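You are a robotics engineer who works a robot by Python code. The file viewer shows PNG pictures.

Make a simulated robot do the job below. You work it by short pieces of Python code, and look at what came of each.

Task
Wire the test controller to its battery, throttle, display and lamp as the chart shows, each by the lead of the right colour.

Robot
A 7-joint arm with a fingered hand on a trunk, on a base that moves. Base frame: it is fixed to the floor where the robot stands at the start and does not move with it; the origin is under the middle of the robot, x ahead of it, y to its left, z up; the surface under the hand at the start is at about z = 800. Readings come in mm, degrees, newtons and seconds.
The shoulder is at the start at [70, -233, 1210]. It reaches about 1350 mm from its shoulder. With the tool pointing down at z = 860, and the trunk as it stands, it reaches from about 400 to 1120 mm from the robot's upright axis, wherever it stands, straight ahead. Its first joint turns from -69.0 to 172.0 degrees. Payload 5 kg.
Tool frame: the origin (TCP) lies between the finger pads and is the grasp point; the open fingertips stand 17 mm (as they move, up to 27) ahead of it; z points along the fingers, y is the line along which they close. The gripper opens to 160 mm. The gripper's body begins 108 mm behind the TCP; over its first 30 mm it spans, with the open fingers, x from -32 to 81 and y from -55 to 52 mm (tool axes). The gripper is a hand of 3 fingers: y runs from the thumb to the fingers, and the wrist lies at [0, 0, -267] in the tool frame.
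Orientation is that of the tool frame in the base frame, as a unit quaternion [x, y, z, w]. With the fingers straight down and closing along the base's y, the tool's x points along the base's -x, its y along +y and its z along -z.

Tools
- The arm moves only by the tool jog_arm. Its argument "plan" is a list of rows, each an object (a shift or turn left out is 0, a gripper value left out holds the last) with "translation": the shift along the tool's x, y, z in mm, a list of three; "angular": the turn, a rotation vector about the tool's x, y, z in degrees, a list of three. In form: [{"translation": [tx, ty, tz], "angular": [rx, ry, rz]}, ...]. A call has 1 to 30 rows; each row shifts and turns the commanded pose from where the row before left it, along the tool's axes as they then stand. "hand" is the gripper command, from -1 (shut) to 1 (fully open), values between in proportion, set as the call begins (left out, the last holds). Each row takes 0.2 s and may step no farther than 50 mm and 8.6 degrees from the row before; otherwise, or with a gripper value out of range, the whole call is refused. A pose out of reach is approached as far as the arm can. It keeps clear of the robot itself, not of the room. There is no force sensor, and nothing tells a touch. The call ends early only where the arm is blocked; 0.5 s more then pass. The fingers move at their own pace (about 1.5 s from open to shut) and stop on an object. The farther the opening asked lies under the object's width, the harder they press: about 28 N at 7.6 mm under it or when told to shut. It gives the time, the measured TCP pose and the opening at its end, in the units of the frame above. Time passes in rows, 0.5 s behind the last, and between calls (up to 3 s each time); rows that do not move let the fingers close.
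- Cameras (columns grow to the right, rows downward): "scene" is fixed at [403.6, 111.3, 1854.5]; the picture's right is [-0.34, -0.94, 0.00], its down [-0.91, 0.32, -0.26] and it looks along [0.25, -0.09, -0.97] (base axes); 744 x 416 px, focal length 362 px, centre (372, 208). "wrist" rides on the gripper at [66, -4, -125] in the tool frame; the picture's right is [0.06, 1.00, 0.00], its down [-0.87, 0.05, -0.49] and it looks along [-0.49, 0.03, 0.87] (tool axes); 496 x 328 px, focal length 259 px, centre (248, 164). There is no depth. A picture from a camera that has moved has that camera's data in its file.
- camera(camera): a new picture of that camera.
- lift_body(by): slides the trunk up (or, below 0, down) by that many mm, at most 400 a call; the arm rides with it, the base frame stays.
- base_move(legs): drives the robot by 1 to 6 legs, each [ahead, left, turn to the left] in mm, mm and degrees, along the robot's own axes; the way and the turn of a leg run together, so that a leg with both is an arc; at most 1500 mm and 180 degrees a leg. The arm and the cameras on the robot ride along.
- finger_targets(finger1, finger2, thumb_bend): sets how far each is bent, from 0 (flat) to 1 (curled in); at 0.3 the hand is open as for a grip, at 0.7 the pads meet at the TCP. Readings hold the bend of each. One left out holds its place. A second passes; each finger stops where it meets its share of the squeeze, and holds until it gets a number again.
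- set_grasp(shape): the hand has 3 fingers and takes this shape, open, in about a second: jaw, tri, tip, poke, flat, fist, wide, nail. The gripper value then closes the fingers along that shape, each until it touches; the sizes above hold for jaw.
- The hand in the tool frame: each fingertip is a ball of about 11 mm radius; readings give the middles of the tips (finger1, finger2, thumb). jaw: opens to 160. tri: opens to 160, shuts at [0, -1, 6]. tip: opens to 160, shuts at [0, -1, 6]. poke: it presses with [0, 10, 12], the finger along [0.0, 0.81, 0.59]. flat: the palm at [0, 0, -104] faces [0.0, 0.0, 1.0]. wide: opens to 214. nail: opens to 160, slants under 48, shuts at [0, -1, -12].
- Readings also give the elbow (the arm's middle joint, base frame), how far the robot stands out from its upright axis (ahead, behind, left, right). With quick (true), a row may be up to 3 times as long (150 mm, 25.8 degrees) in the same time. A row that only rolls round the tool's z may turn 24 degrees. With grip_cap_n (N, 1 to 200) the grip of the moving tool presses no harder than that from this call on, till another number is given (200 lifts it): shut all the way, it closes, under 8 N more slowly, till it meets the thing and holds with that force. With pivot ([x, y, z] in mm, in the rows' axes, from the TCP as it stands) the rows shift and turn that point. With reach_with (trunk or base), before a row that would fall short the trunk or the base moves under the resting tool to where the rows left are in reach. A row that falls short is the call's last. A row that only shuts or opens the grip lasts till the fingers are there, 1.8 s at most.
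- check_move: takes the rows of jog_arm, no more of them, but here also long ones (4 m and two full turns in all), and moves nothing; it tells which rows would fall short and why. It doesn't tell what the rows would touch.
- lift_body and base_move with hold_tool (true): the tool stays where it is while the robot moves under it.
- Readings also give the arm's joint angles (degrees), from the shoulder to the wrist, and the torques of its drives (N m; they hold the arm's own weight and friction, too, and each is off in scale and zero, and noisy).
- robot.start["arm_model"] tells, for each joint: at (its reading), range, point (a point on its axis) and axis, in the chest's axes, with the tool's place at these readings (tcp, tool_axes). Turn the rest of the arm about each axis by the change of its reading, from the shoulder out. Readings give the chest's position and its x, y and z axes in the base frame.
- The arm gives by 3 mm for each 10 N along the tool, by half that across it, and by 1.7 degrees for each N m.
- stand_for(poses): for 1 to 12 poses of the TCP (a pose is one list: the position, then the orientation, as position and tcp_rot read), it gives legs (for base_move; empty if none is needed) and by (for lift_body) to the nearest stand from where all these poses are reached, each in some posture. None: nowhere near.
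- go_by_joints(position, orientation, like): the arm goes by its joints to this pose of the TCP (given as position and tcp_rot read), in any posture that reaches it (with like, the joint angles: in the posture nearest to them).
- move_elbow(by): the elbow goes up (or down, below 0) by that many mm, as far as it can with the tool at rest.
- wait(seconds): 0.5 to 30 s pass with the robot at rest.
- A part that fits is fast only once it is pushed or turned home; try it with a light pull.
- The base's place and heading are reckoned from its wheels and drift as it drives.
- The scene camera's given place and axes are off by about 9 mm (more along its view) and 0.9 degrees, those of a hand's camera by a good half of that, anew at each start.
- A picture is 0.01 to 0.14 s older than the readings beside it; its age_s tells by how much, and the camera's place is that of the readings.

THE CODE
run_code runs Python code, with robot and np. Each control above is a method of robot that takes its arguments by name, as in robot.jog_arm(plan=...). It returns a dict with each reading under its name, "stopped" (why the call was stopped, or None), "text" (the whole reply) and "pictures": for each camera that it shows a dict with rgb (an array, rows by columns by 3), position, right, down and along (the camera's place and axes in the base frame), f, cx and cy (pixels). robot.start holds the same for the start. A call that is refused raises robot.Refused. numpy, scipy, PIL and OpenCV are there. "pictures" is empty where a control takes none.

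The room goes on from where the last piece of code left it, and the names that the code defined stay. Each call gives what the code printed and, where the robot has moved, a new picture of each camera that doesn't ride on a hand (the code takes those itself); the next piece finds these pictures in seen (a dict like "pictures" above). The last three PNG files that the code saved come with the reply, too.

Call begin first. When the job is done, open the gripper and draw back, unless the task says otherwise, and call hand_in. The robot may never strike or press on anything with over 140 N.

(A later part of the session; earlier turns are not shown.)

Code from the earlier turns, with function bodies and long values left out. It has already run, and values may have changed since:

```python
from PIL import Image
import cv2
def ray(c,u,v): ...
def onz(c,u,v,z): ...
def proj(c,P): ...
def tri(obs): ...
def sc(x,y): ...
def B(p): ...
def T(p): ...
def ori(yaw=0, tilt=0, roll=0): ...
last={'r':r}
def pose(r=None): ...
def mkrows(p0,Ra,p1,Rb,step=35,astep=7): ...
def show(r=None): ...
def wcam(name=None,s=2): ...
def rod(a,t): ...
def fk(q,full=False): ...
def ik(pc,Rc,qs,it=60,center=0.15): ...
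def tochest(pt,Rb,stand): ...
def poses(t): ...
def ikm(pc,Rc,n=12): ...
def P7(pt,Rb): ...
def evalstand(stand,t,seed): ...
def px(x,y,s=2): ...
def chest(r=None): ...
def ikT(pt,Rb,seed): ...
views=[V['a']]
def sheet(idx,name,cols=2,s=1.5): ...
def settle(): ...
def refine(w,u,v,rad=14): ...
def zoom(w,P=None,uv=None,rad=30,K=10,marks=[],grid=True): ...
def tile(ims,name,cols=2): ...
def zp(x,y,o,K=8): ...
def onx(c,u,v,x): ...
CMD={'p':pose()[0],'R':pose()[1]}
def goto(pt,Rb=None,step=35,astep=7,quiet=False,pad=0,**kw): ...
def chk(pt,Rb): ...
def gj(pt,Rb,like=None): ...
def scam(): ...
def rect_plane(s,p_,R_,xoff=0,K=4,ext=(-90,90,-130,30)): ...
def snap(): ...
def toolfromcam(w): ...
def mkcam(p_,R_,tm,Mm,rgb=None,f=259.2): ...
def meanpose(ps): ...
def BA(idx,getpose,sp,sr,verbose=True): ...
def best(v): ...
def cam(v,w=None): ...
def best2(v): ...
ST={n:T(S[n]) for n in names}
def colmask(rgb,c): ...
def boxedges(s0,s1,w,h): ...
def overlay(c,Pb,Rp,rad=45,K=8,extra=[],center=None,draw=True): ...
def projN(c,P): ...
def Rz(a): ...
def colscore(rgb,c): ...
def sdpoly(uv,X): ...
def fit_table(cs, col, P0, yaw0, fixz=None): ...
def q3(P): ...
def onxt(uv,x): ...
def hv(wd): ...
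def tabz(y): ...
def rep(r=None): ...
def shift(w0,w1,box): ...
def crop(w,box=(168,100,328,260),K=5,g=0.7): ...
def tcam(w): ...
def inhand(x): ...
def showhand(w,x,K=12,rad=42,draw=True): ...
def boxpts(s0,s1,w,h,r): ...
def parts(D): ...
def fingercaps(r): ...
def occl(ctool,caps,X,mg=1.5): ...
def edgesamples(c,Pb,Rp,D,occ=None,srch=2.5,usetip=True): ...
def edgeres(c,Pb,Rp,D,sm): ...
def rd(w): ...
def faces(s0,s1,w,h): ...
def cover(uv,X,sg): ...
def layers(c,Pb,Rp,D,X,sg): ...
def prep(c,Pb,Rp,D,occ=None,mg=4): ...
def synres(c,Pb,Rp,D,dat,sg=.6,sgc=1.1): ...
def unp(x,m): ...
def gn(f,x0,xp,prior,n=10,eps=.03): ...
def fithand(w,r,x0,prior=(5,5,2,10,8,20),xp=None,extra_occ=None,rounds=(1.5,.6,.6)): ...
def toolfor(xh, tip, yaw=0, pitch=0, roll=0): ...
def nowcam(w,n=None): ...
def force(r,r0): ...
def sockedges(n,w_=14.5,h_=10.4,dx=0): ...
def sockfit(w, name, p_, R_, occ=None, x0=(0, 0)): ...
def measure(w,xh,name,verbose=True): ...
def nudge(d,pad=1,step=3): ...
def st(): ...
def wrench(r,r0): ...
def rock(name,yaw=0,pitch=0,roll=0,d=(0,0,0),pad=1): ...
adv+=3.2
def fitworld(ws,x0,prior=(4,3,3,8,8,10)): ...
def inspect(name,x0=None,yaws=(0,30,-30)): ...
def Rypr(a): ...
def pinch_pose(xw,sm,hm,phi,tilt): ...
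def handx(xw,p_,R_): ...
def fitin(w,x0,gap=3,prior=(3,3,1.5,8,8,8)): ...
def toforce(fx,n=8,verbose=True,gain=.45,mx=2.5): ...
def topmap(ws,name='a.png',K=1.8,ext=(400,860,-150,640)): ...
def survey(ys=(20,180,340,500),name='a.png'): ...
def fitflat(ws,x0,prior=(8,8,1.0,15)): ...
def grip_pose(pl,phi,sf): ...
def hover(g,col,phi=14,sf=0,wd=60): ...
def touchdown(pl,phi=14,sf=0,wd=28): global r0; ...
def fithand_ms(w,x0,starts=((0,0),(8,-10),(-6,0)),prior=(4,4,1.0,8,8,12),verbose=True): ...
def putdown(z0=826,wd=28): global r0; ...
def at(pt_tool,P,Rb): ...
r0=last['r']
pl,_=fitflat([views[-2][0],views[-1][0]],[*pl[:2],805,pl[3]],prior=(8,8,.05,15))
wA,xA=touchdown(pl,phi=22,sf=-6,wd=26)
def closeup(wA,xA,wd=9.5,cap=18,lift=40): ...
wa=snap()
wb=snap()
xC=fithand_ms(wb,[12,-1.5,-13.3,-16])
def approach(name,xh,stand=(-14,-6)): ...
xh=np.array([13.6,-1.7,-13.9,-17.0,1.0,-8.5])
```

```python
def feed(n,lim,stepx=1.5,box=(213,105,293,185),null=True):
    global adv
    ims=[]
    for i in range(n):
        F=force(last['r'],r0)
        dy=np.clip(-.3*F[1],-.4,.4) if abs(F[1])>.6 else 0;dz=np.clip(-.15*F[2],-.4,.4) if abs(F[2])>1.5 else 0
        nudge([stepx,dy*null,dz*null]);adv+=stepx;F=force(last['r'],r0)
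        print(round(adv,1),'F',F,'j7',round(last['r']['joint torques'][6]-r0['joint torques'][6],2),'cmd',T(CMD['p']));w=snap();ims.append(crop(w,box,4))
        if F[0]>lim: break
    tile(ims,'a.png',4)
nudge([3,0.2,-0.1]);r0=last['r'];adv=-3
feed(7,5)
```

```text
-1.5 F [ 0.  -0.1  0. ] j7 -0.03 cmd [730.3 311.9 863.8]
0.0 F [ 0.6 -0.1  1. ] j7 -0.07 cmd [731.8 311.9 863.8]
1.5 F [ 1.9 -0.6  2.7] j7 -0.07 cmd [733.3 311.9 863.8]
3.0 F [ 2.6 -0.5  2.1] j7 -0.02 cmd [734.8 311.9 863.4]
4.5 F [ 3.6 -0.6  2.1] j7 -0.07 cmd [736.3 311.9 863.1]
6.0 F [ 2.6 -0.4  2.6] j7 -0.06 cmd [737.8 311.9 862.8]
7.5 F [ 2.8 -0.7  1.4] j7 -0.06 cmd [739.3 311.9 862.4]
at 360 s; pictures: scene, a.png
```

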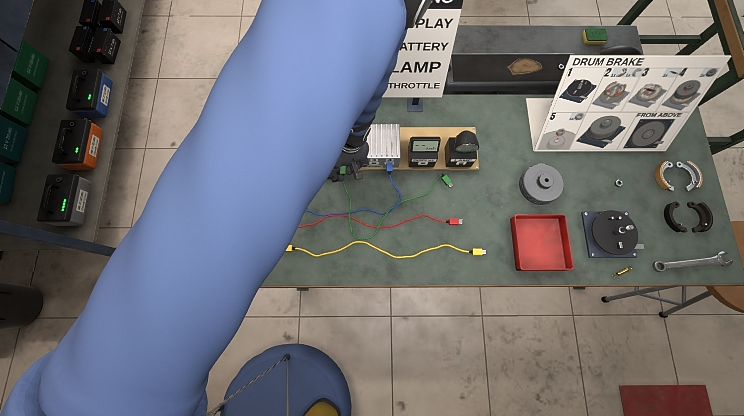

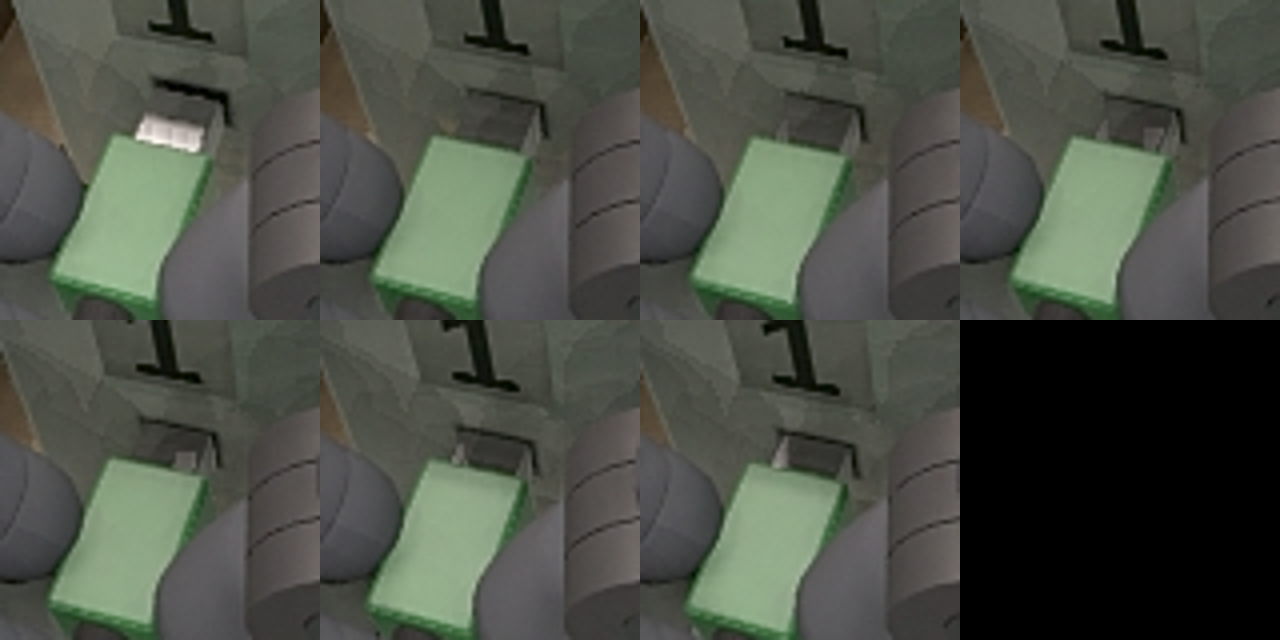

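```python
feed(10,15)
```

```text
9.0 F [ 3.7 -1.2  4.1] j7 -0.03 cmd [740.8 312.1 862.4]
10.5 F [ 4.7 -0.6  2.2] j7 -0.04 cmd [742.3 312.5 862. ]
12.0 F [ 5.3 -1.   0.5] j7 0.01 cmd [743.8 312.7 861.7]
13.5 F [ 6.1 -0.5  2.6] j7 -0.06 cmd [745.3 313.  861.7]
15.0 F [ 7.3 -0.7  2.9] j7 -0.05 cmd [746.8 313.  861.3]
16.5 F [ 9.9 -2.1  1. ] j7 -0.13 cmd [748.3 313.2 860.9]
18.0 F [12.6 -0.9  2.7] j7 -0.28 cmd [749.8 313.6 860.9]
19.5 F [13.5 -0.2  2.2] j7 -0.3 cmd [751.3 313.9 860.5]
21.0 F [16.6 -1.2  5.1] j7 -0.42 cmd [752.8 313.9 860.1]
at 369 s; pictures: scene, a.png
```

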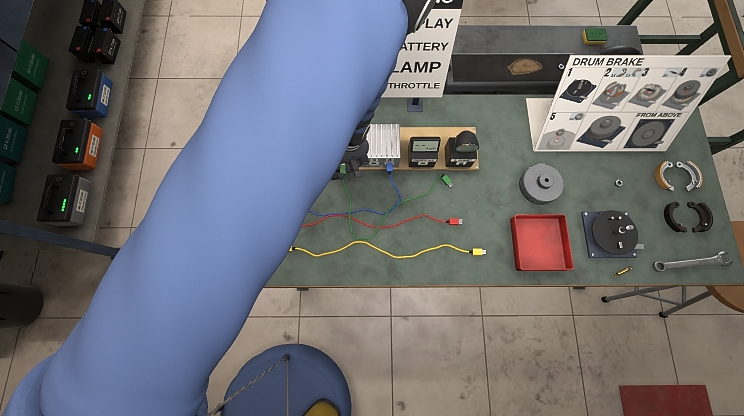

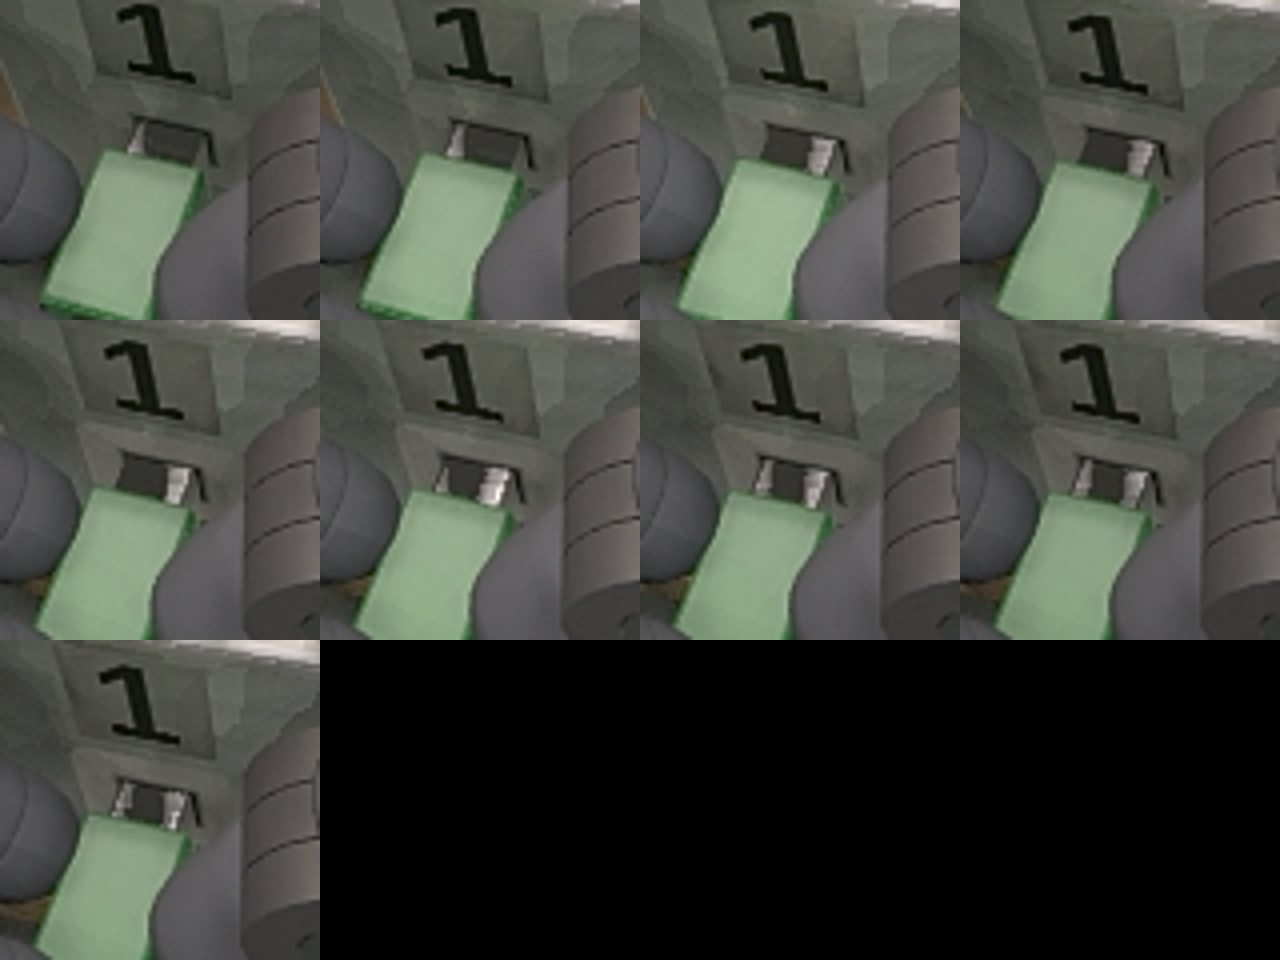

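```python
toforce(2.5,gain=.4,mx=2);w1=snap()
last['r']=robot.jog_arm(plan=[{'translation':[0,0,0]}]*2,hand=hv(17));st();w2=snap()
nudge([-2,0,0])
last['r']=robot.jog_arm(plan=[{}]*3,hand=hv(28));st();w3=snap()
nudge([-3,0,25],step=8)
tile([crop(w_,(198,100,308,210),4) for w_ in (w1,w2,w3)],'b.png',3)
xw=inspect('p1',[751,316.7,848,0,4,0])
```

```text
[743.8 314.  860.2] F [ 2.9  0.4 -3.2] err [1.2 0.3 0.5] rot [-0.3  0.2 -0.4] w 7.9 dtq [0.34, -0.76, 0.85, -2.19, 0.47, -0.65, -0.14]
F [ 3.9 -1.9  3.2] err [ 0.3  1.  -1.4] rot [-0.4 -0.1 -0.4] w 18.8 dtq [0.85, 3.27, 0.69, -5.6, 0.24, -1.05, -0.16]
F [1.6 0.1 2.4] err [ 2.6  0.9 -1.5] rot [-0.2  0.1 -0.1] w 29.2 dtq [0.96, 1.59, 1.28, -2.21, 0.44, -0.29, -0.12]
p1 [750.  316.1 847.9  -1.2   5.   -1.8] gap 7.4
at 385 s; pictures: scene, b.png, a.png
```

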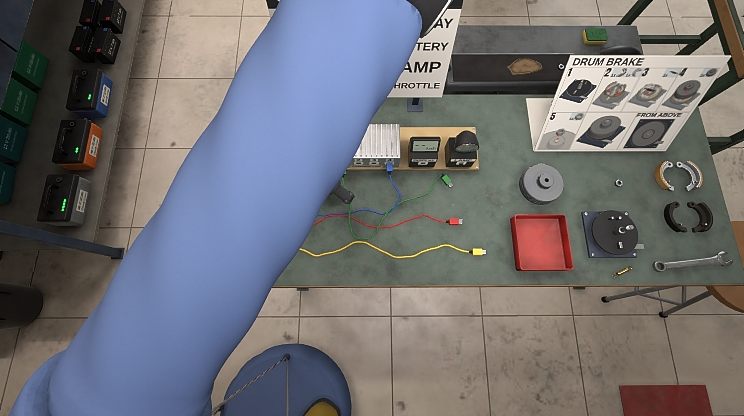

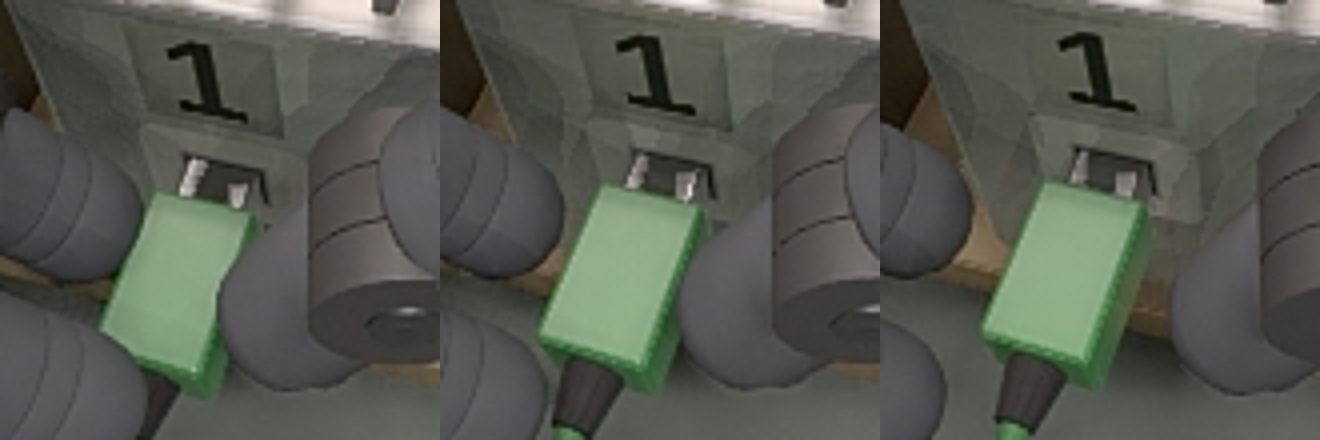

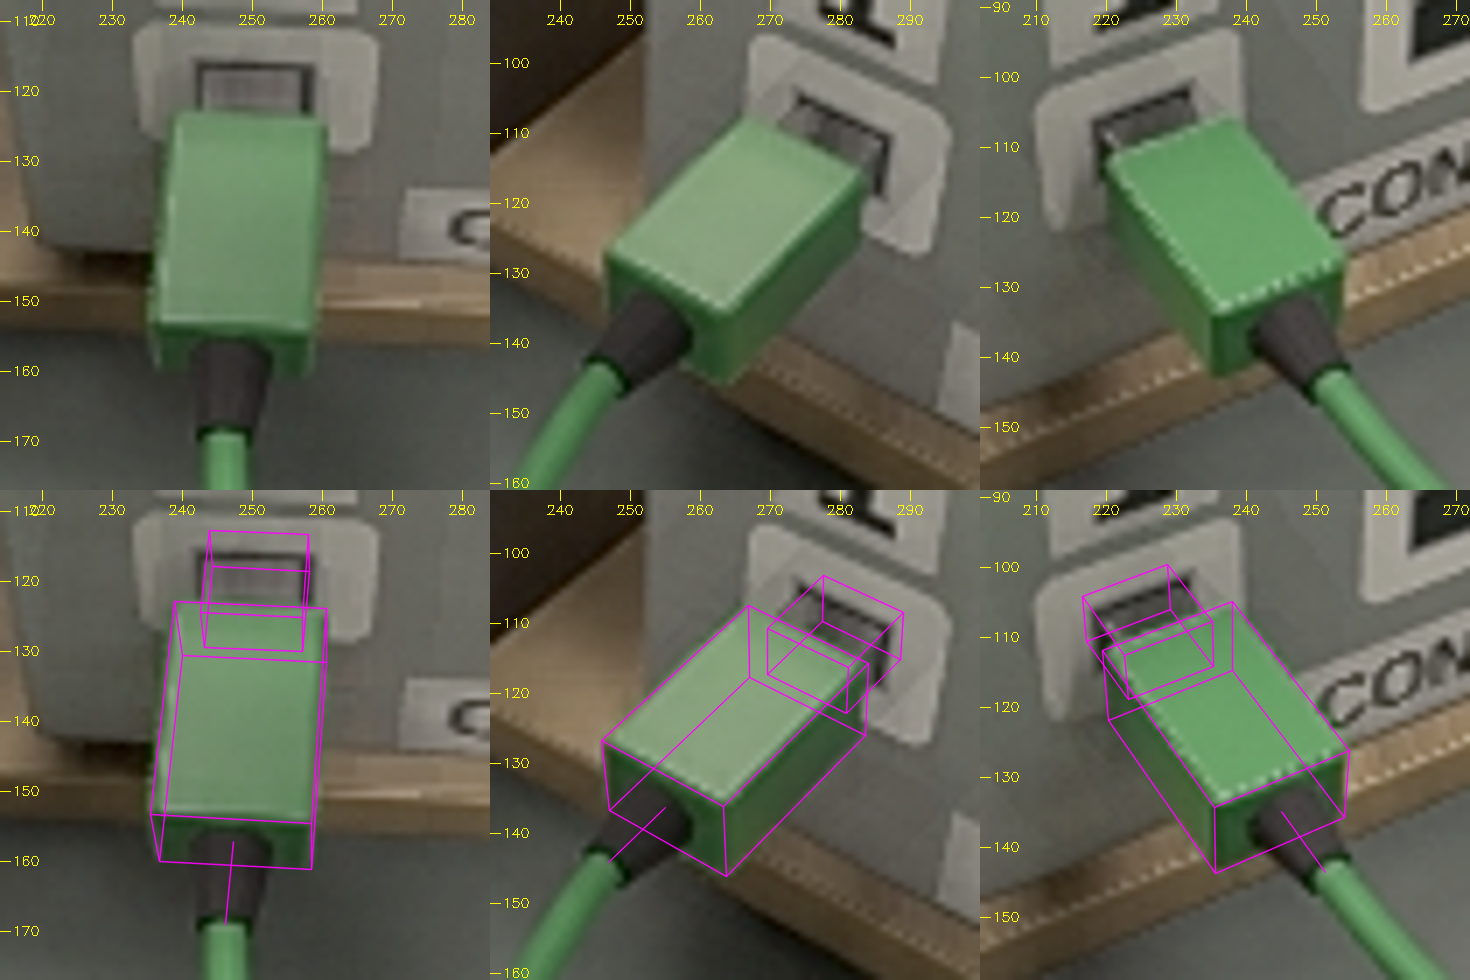

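```python
def regrip(name,xw,sm=-4,hm=0.5,roll=0,wd=26,dy=0):
    global r0,adv
    Pg,Rg2=pinch_pose([xw[0],xw[1]+dy,xw[2],xw[3]*.5,xw[4]*.5,roll],sm,hm,22,16)
    goto([700,ST[name][1],890],Rg2,step=15,astep=5,hand=hv(wd),pad=3,quiet=True)
    goto(Pg+[0,0,30],Rg2,step=10,quiet=True)
    goto(Pg+[0,0,12],Rg2,step=6,pad=1,quiet=True);r0=last['r']
    for i in range(3):
        nudge([0,0,-4]);F=force(last['r'],r0);print('down',F)
        if np.linalg.norm(F)>4: break
    r0=last['r'];w1=snap();adv=0
    last['r']=robot.jog_arm(plan=[{}]*5,hand=-1,grip_cap_n=15);st();print(last['r']['fingertips']);w2=snap()
    tile([crop(w_,(188,100,308,220),5) for w_ in (w1,w2)],'b.png')
regrip('p1',xw)
nudge([0,0,.6]);feed(8,11,box=(208,110,298,200))
```

```text
down [-0.5 -0.1  1.3]
down [-0.5  0.   1.6]
down [-0.4  0.1  1.1]
F [-0.1  1.7 -2. ] err [ 2.4  1.2 -1.3] rot [-0.1  0.2 -0.1] w 10.1 dtq [0.59, -2.12, 0.57, 1.05, 0.39, 0.39, -0.08]
[[15.5, 12.6, 5.4], [-15.2, 14.1, 5.8], [0.6, -17.5, 5.0]]
1.5 F [ 2.2  0.7 -2.4] j7 -0.04 cmd [738.9 313.5 851.8]
3.0 F [ 4.4  0.2 -4.3] j7 -0.06 cmd [740.4 313.3 852.2]
4.5 F [ 5.1  0.3 -3.8] j7 -0.04 cmd [741.9 313.3 852.6]
6.0 F [ 7.6  1.1 -5. ] j7 -0.11 cmd [743.4 313.3 853. ]
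7.5 F [ 9.2  0.5 -5.1] j7 -0.15 cmd [744.9 313.  853.4]
9.0 F [10.1  0.4 -4.1] j7 -0.11 cmd [746.4 313.  853.8]
10.5 F [11.7  0.8 -4.9] j7 -0.07 cmd [747.9 313.  854.2]
at 399 s; pictures: scene, b.png, a.png
```

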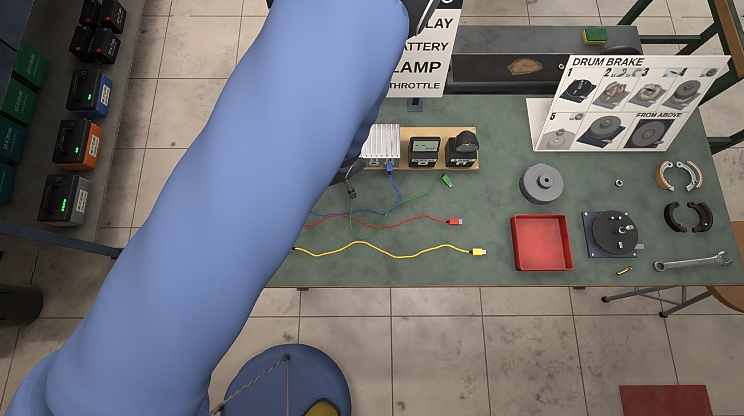

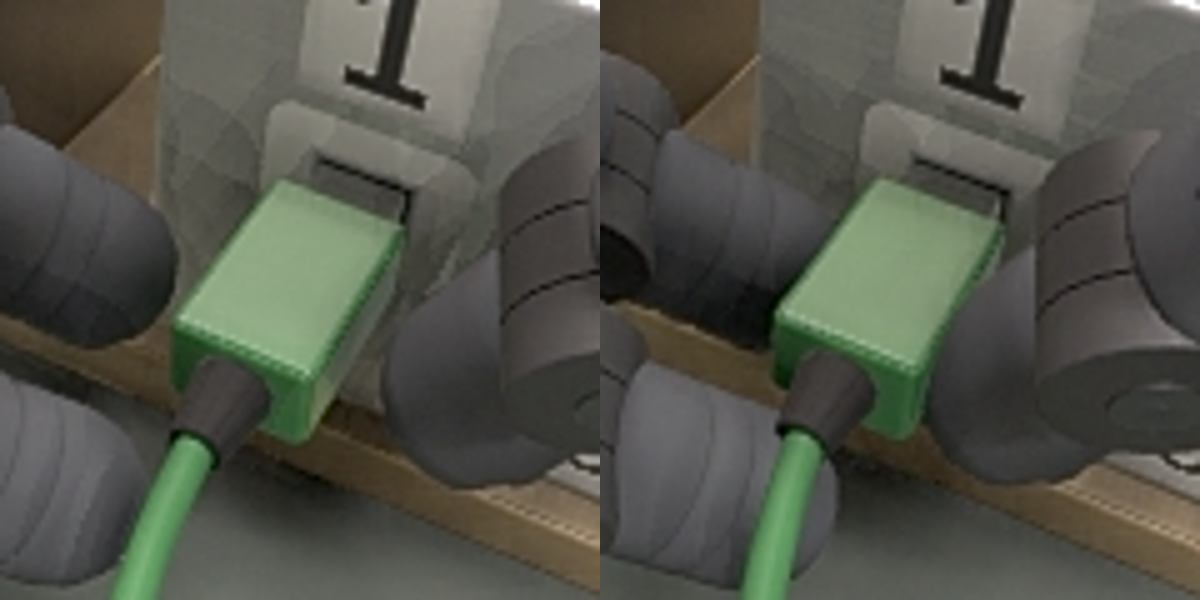

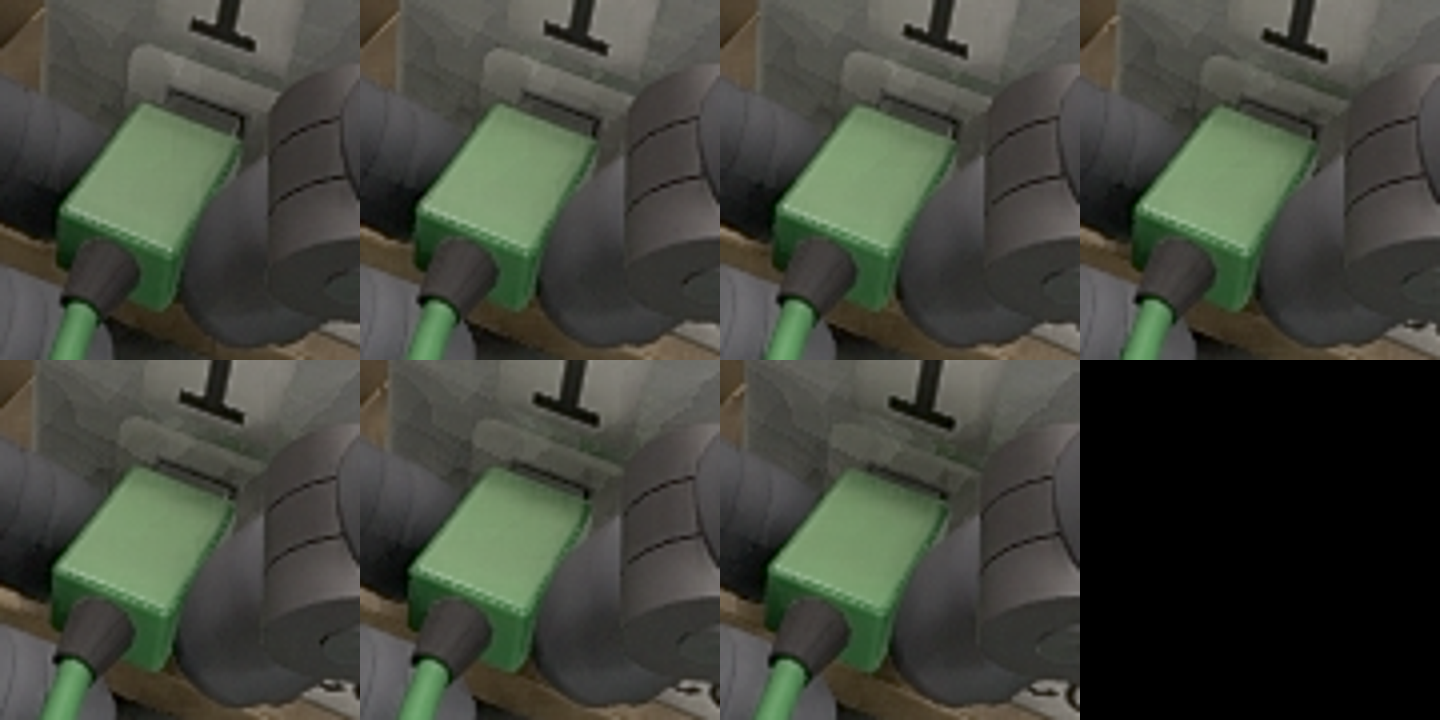

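```python
nudge([0,0,.6]);feed(8,17,stepx=1.3,box=(208,110,298,200))
```

```text
11.8 F [12.3  0.9 -1.4] j7 -0.02 cmd [749.2 312.8 855.2]
13.1 F [15.2  0.7 -3.6] j7 -0.02 cmd [750.5 312.5 855.2]
14.4 F [15.   0.6 -1. ] j7 -0.04 cmd [751.8 312.3 855.6]
15.7 F [16.6 -0.7 -0.7] j7 -0.05 cmd [753.1 312.1 855.6]
17.0 F [16.8 -0.1 -3.5] j7 -0.05 cmd [754.4 312.3 855.6]
18.3 F [19.7 -0.3 -3.6] j7 -0.08 cmd [755.7 312.3 856. ]
at 405 s; pictures: scene, a.png
```

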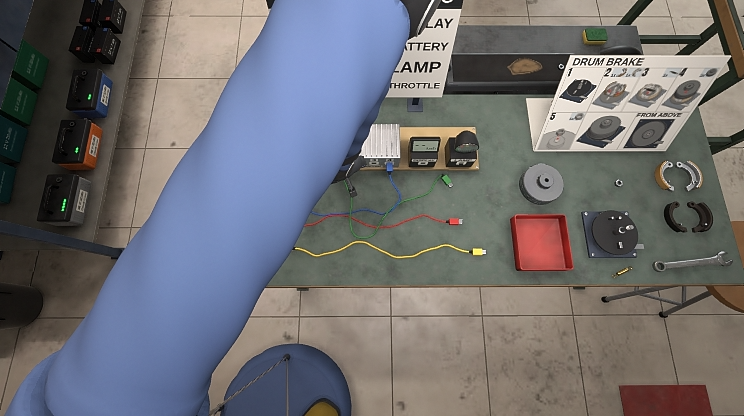

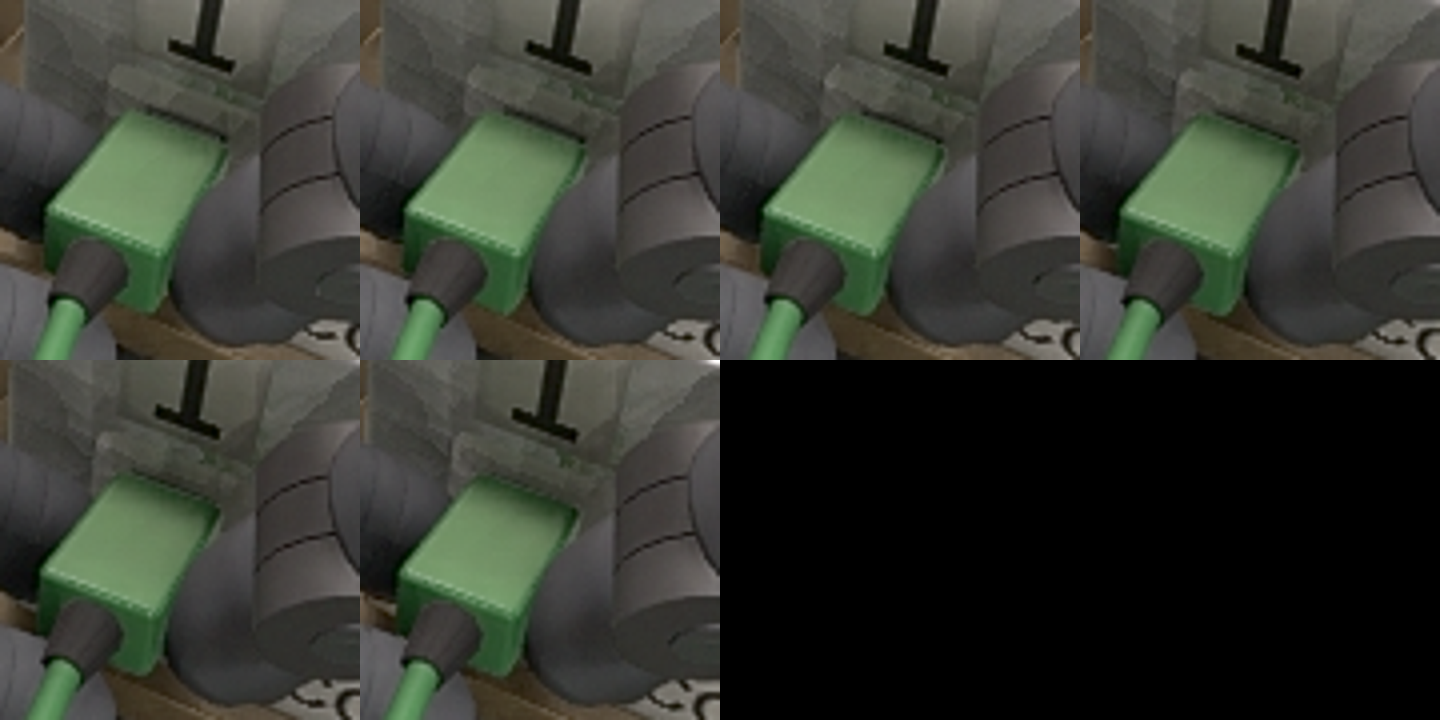

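```python
def release(name,wd=30,pull=False):
    toforce(0.5)
    if pull: toforce(-3.5);toforce(10);toforce(0.5)
    last['r']=robot.jog_arm(plan=[{}]*4,hand=hv(wd));st()
    nudge([-4,0,30],step=8)
release('p1')
xw=inspect('p1',[757,316.7,849,0,1,0])
```

```text
[745.8 311.2 855.3] F [0.3 1.  3.3] err [ 1.5  1.  -2.5] rot [-0.   0.3  0.1] w 9.3 dtq [0.68, 3.58, 0.83, -0.94, 0.64, -0.13, -0.11]
F [ 1.7 -0.  -4.7] err [ 2.3 -0.3 -1.6] rot [-0.   0.3  0.1] w 31.0 dtq [-0.4, -0.3, -0.34, -1.68, 0.0, 0.12, -0.02]
p1 [755.8 315.6 850.8   1.7  -1.4  -0.4] gap 1.6
at 418 s; pictures: scene, a.png
```

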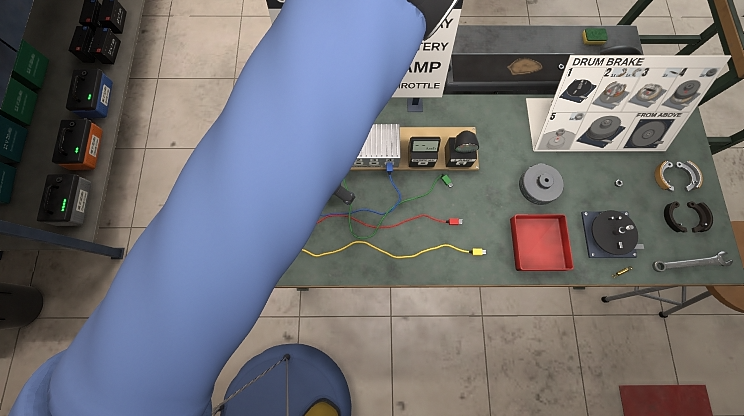

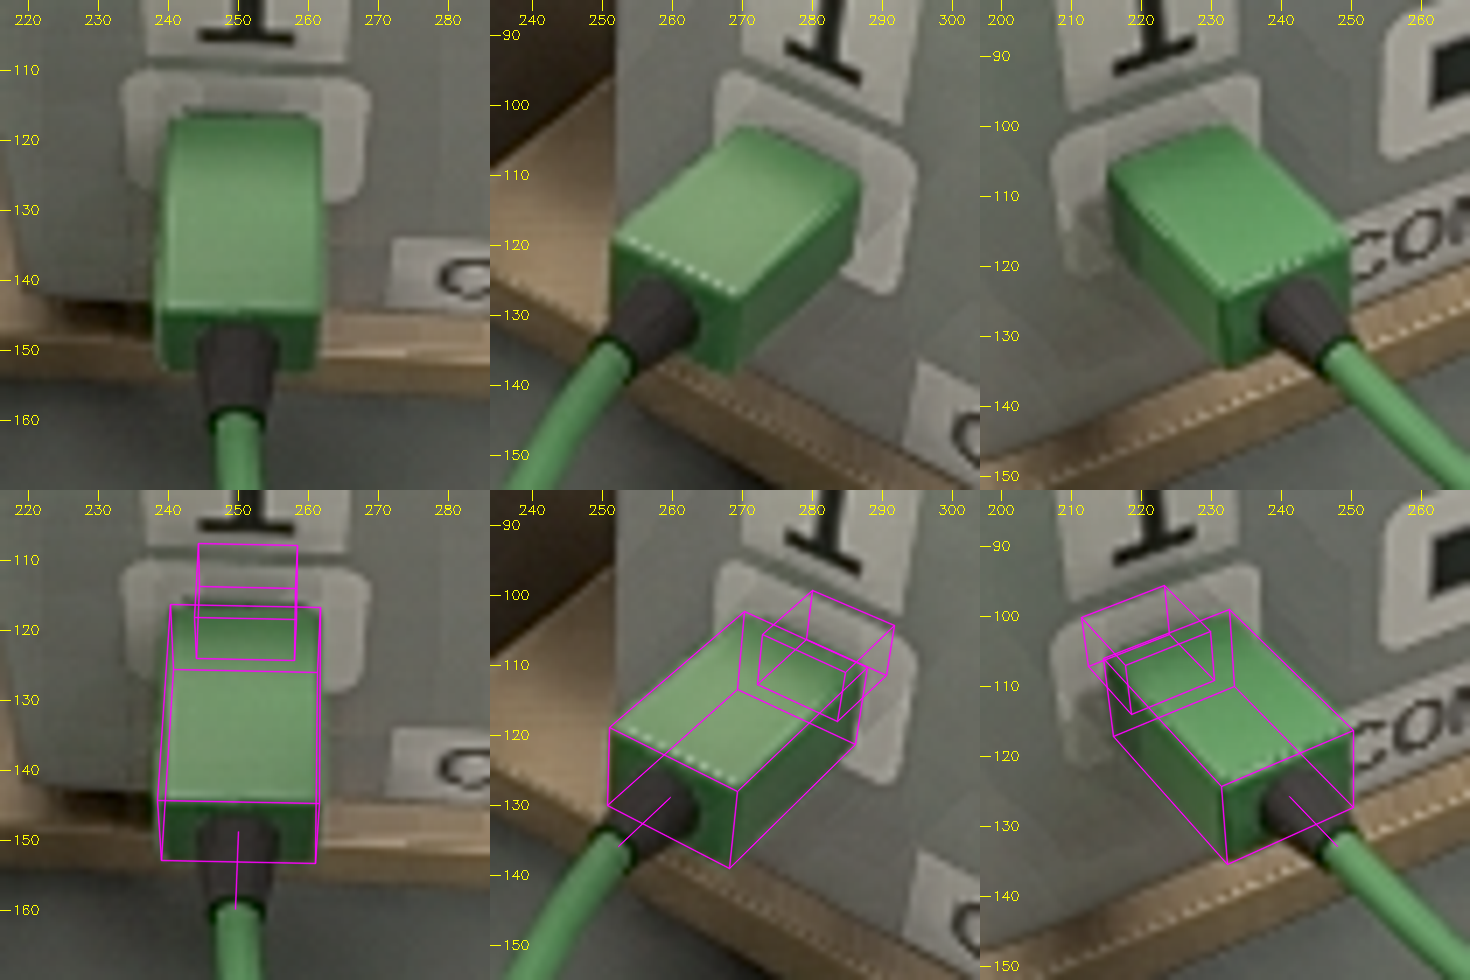

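```python
regrip('p1',[756,316.3,849.5,0,0,0],sm=-4,hm=0.3)
feed(8,13,box=(208,110,298,200),null=False)
```

```text
down [ 0.1  0.  -1.1]
down [ 0.  -0.  -0.4]
down [ 1.4  0.1 -4.7]
F [-1.6  0.9  4.7] err [-0.5  0.7 -2.9] rot [-0.1  0.3 -0.1] w 8.8 dtq [1.1, 1.08, 1.49, 1.28, 0.18, 0.11, 0.03]
[[14.8, 8.8, 6.2], [-14.9, 13.8, 6.9], [0.6, -18.3, 4.9]]
1.5 F [1.  0.9 3. ] j7 0.02 cmd [745.1 314.  853.1]
3.0 F [5.7 0.3 2.6] j7 0.03 cmd [746.6 314.  853.1]
4.5 F [8.1 0.9 2.7] j7 -0.01 cmd [748.1 314.  853.1]
6.0 F [10.6  0.8  0.9] j7 -0.03 cmd [749.6 314.  853.1]
7.5 F [12.9 -0.3  0.4] j7 -0.01 cmd [751.1 314.  853.1]
9.0 F [13.  -0.3  2.1] j7 0.04 cmd [752.6 314.  853.1]
10.5 F [15.9 -0.5  0. ] j7 -0.03 cmd [754.1 314.  853.1]
at 432 s; pictures: scene, b.png, a.png
```

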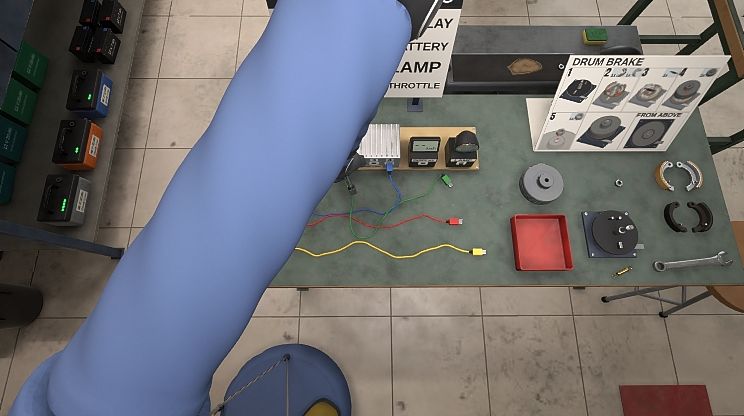

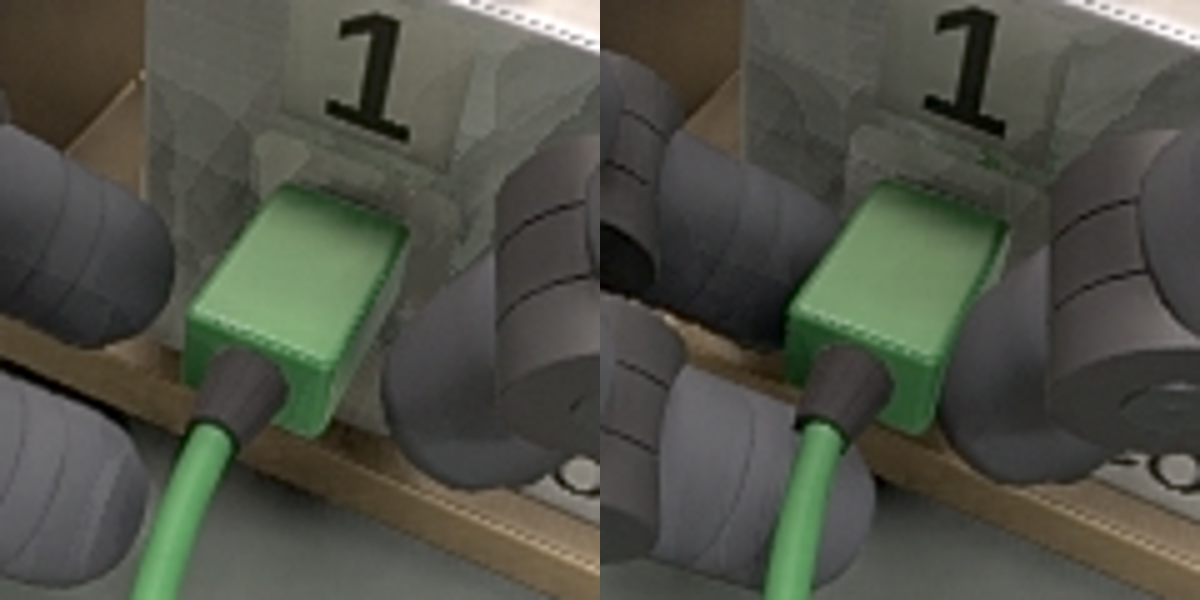

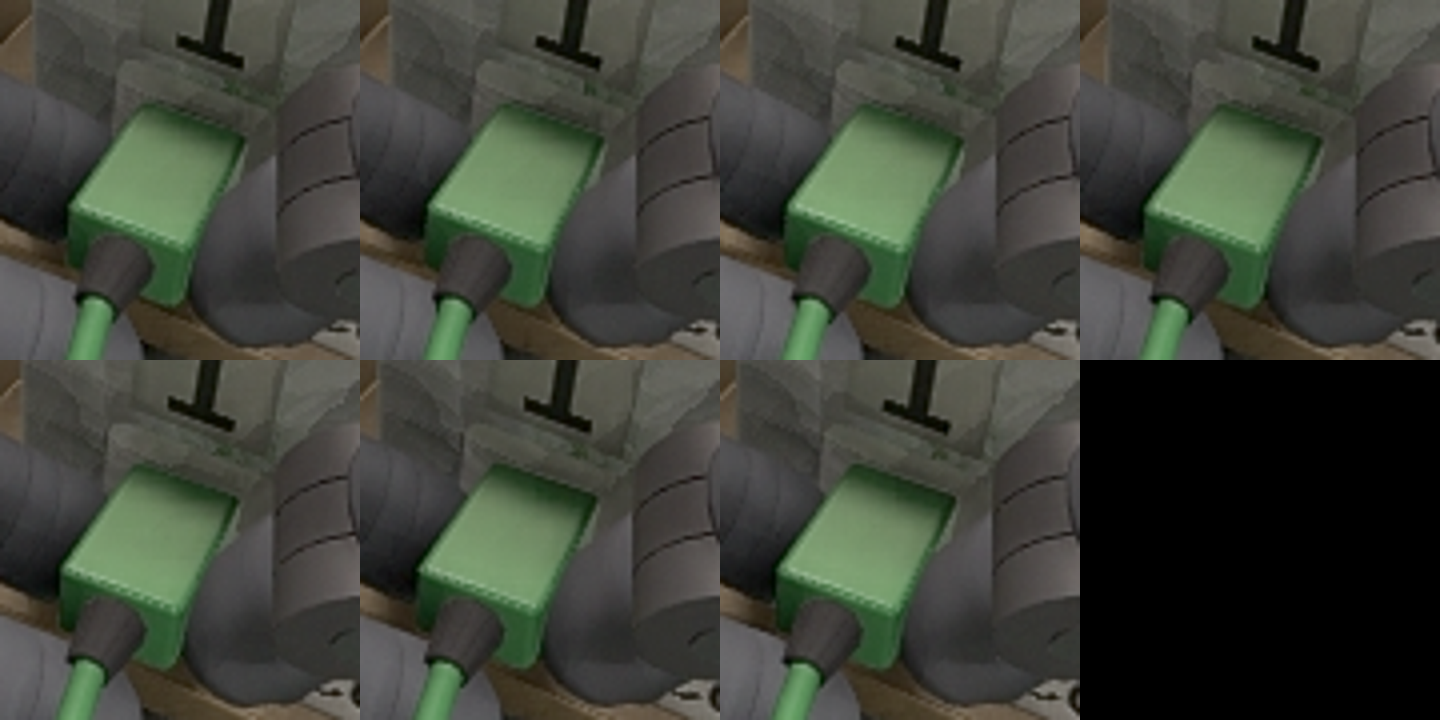

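```python
def track(w0,w1,box):
    g0,g1=[cv2.GaussianBlur(cv2.cvtColor(np.ascontiguousarray(np.rot90(w['rgb'],2)),cv2.COLOR_RGB2GRAY).astype(np.float32),(0,0),.7) for w in (w0,w1)]
    K=8;t=cv2.resize(g0[box[1]:box[3],box[0]:box[2]],None,fx=K,fy=K,interpolation=cv2.INTER_CUBIC);m=10
    s=cv2.resize(g1[box[1]-m:box[3]+m,box[0]-m:box[2]+m],None,fx=K,fy=K,interpolation=cv2.INTER_CUBIC)
    r_=cv2.matchTemplate(s,t,cv2.TM_CCOEFF_NORMED);y_,x_=np.unravel_index(r_.argmax(),r_.shape);return np.array([x_/K-m,y_/K-m])
def rel(w0,w1,lab=(245,108,275,130),plug=(222,152,256,186)): return np.round(track(w0,w1,lab)-track(w0,w1,plug),2).tolist()
wr=views[-7][0];print([rel(wr,v[0]) for v in views[-7:]])
def wiggle(wr,amp=1.2,**kw):
    for d in ([0,0,amp],[0,0,-2*amp],[0,0,amp],[0,amp,0],[0,-2*amp,0],[0,amp,0]):
        nudge(d);w=snap();print(d,force(last['r'],r0),rel(wr,w,**kw))
wiggle(wr)
for i in range(2):
    nudge([1.3,0,0]);w=snap();print(force(last['r'],r0),rel(wr,w))
Image.fromarray(crop(w,(208,100,298,200),6)).save('a.png')
```

```text
[[0.0, 0.0], [0.0, 0.0], [0.12, 0.0], [0.0, 0.0], [-0.38, 0.0], [-0.62, 0.12], [-0.62, 0.25]]
[0, 0, 1.2] [15.4 -0.9  3.1] [-0.62, 0.5]
[0, 0, -2.4] [14.9 -0.3 -2. ] [-0.38, 0.0]
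[0, 0, 1.2] [13.2 -0.6  4.2] [-0.25, 0.38]
[0, 1.2, 0] [13.   0.5  2.4] [-0.12, 0.5]
[0, -2.4, 0] [12.9 -1.7  5.5] [-0.12, 0.38]
[0, 1.2, 0] [13.8 -0.9  1.2] [-0.12, 0.38]
[15.  -1.1  4.6] [0.0, 0.5]
[16.5 -1.3  6.3] [0.25, 0.12]
at 436 s; pictures: scene, a.png
```

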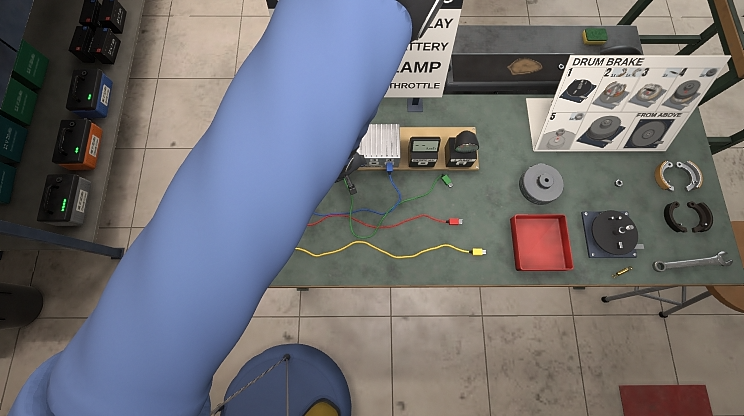

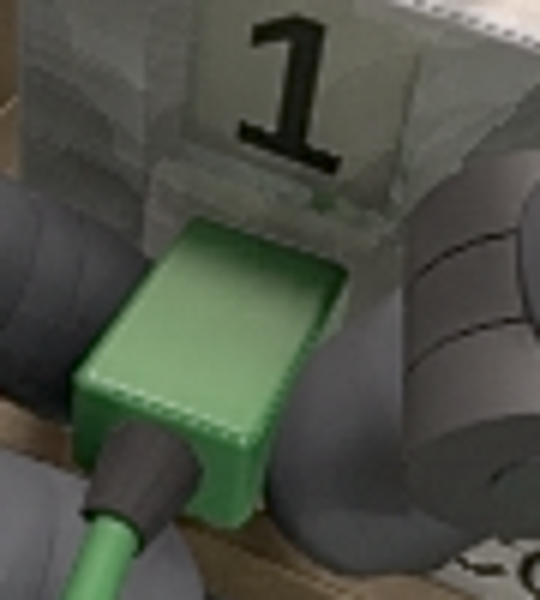

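```python
def toforce(fx,n=8,verbose=True,gain=.45,mx=2.5):
    for i in range(n):
        F=force(last['r'],r0)
        if abs(F[0]-fx)<1.0: break
        nudge([np.clip(gain*(fx-F[0]),-mx,mx),np.clip(-.2*F[1],-.3,.3),0])
    if verbose: print(np.round(T(CMD['p']),1),end=' ');st()
release('p1')
xw=inspect('p1',[757,316.7,849,0,1,0])
```

```text
[747.  313.8 853.1] F [0.1 0.9 5.6] err [ 1.  -0.5 -3.5] rot [-0.   0.1 -0.2] w 9.5 dtq [1.2, 3.7, 1.77, -0.43, 0.63, -0.3, -0.11]
F [-0.3  0.1  1.9] err [ 1.2 -0.3 -3.1] rot [-0.1  0.2 -0. ] w 32.1 dtq [0.49, 1.06, 0.78, -0.12, 0.05, -0.02, 0.05]
p1 [758.  316.2 849.9   1.   -1.8  -0.1] gap -0.6
at 449 s; pictures: scene, a.png
```

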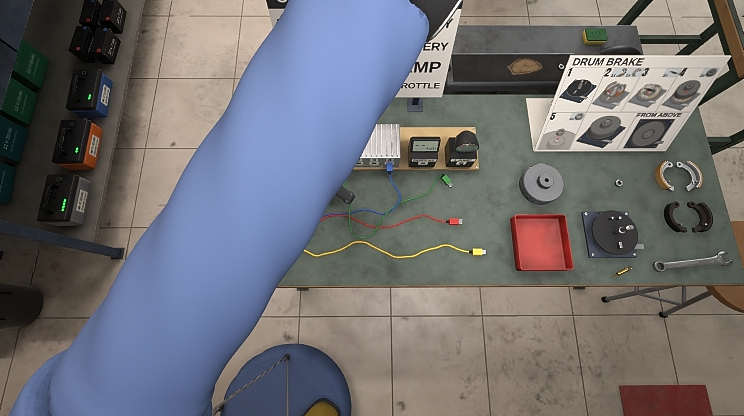

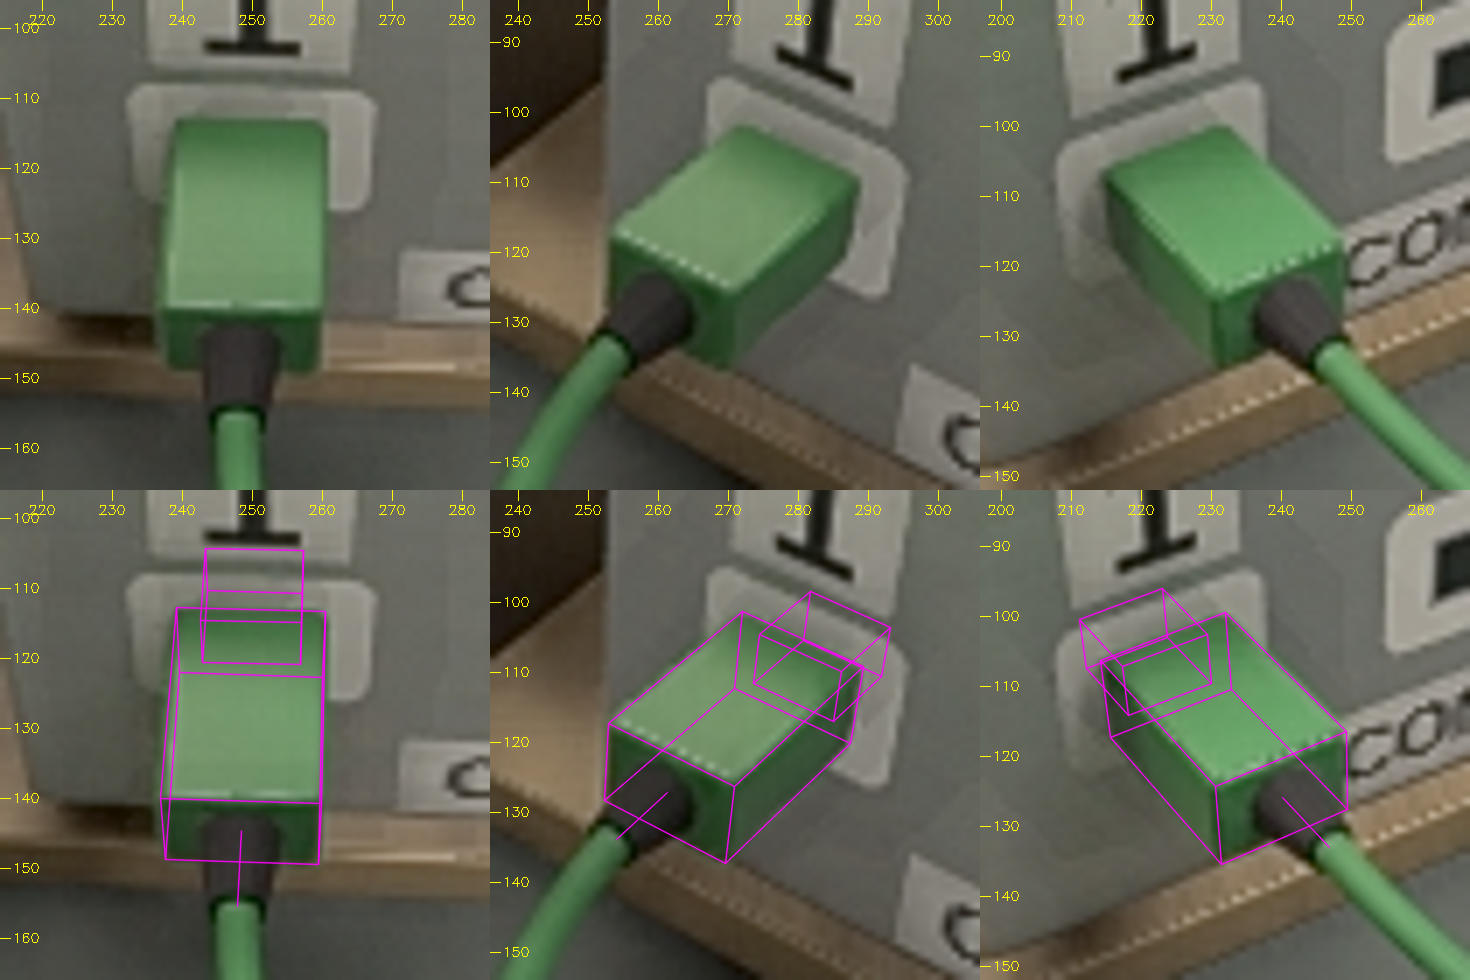

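```python
def survey(ys=(20,180,340,500),name='a.png',x=600):
    ws=[];p_=T(CMD['p'])
    goto([min(p_[0],660),p_[1],max(p_[2],930)],CMD['R'],quiet=True)
    ys=sorted(ys,reverse=p_[1]>260)
    for y in ys:
        goto([x,y,975],ori(0,-8),hand=1,pad=2,quiet=True);ws.append(snap())
    topmap(ws,name);show();return ws
sv=survey(x=620)
```

```text
T [619.8  18.5 973.5] yaw,roll,tilt [-0.3  0.2 -8.4] w 160.0 q [5.1, 119.1, -105.7, 101.1, 3.5, 24.2, 48.6] stop None
at 458 s; pictures: scene, a.png
```

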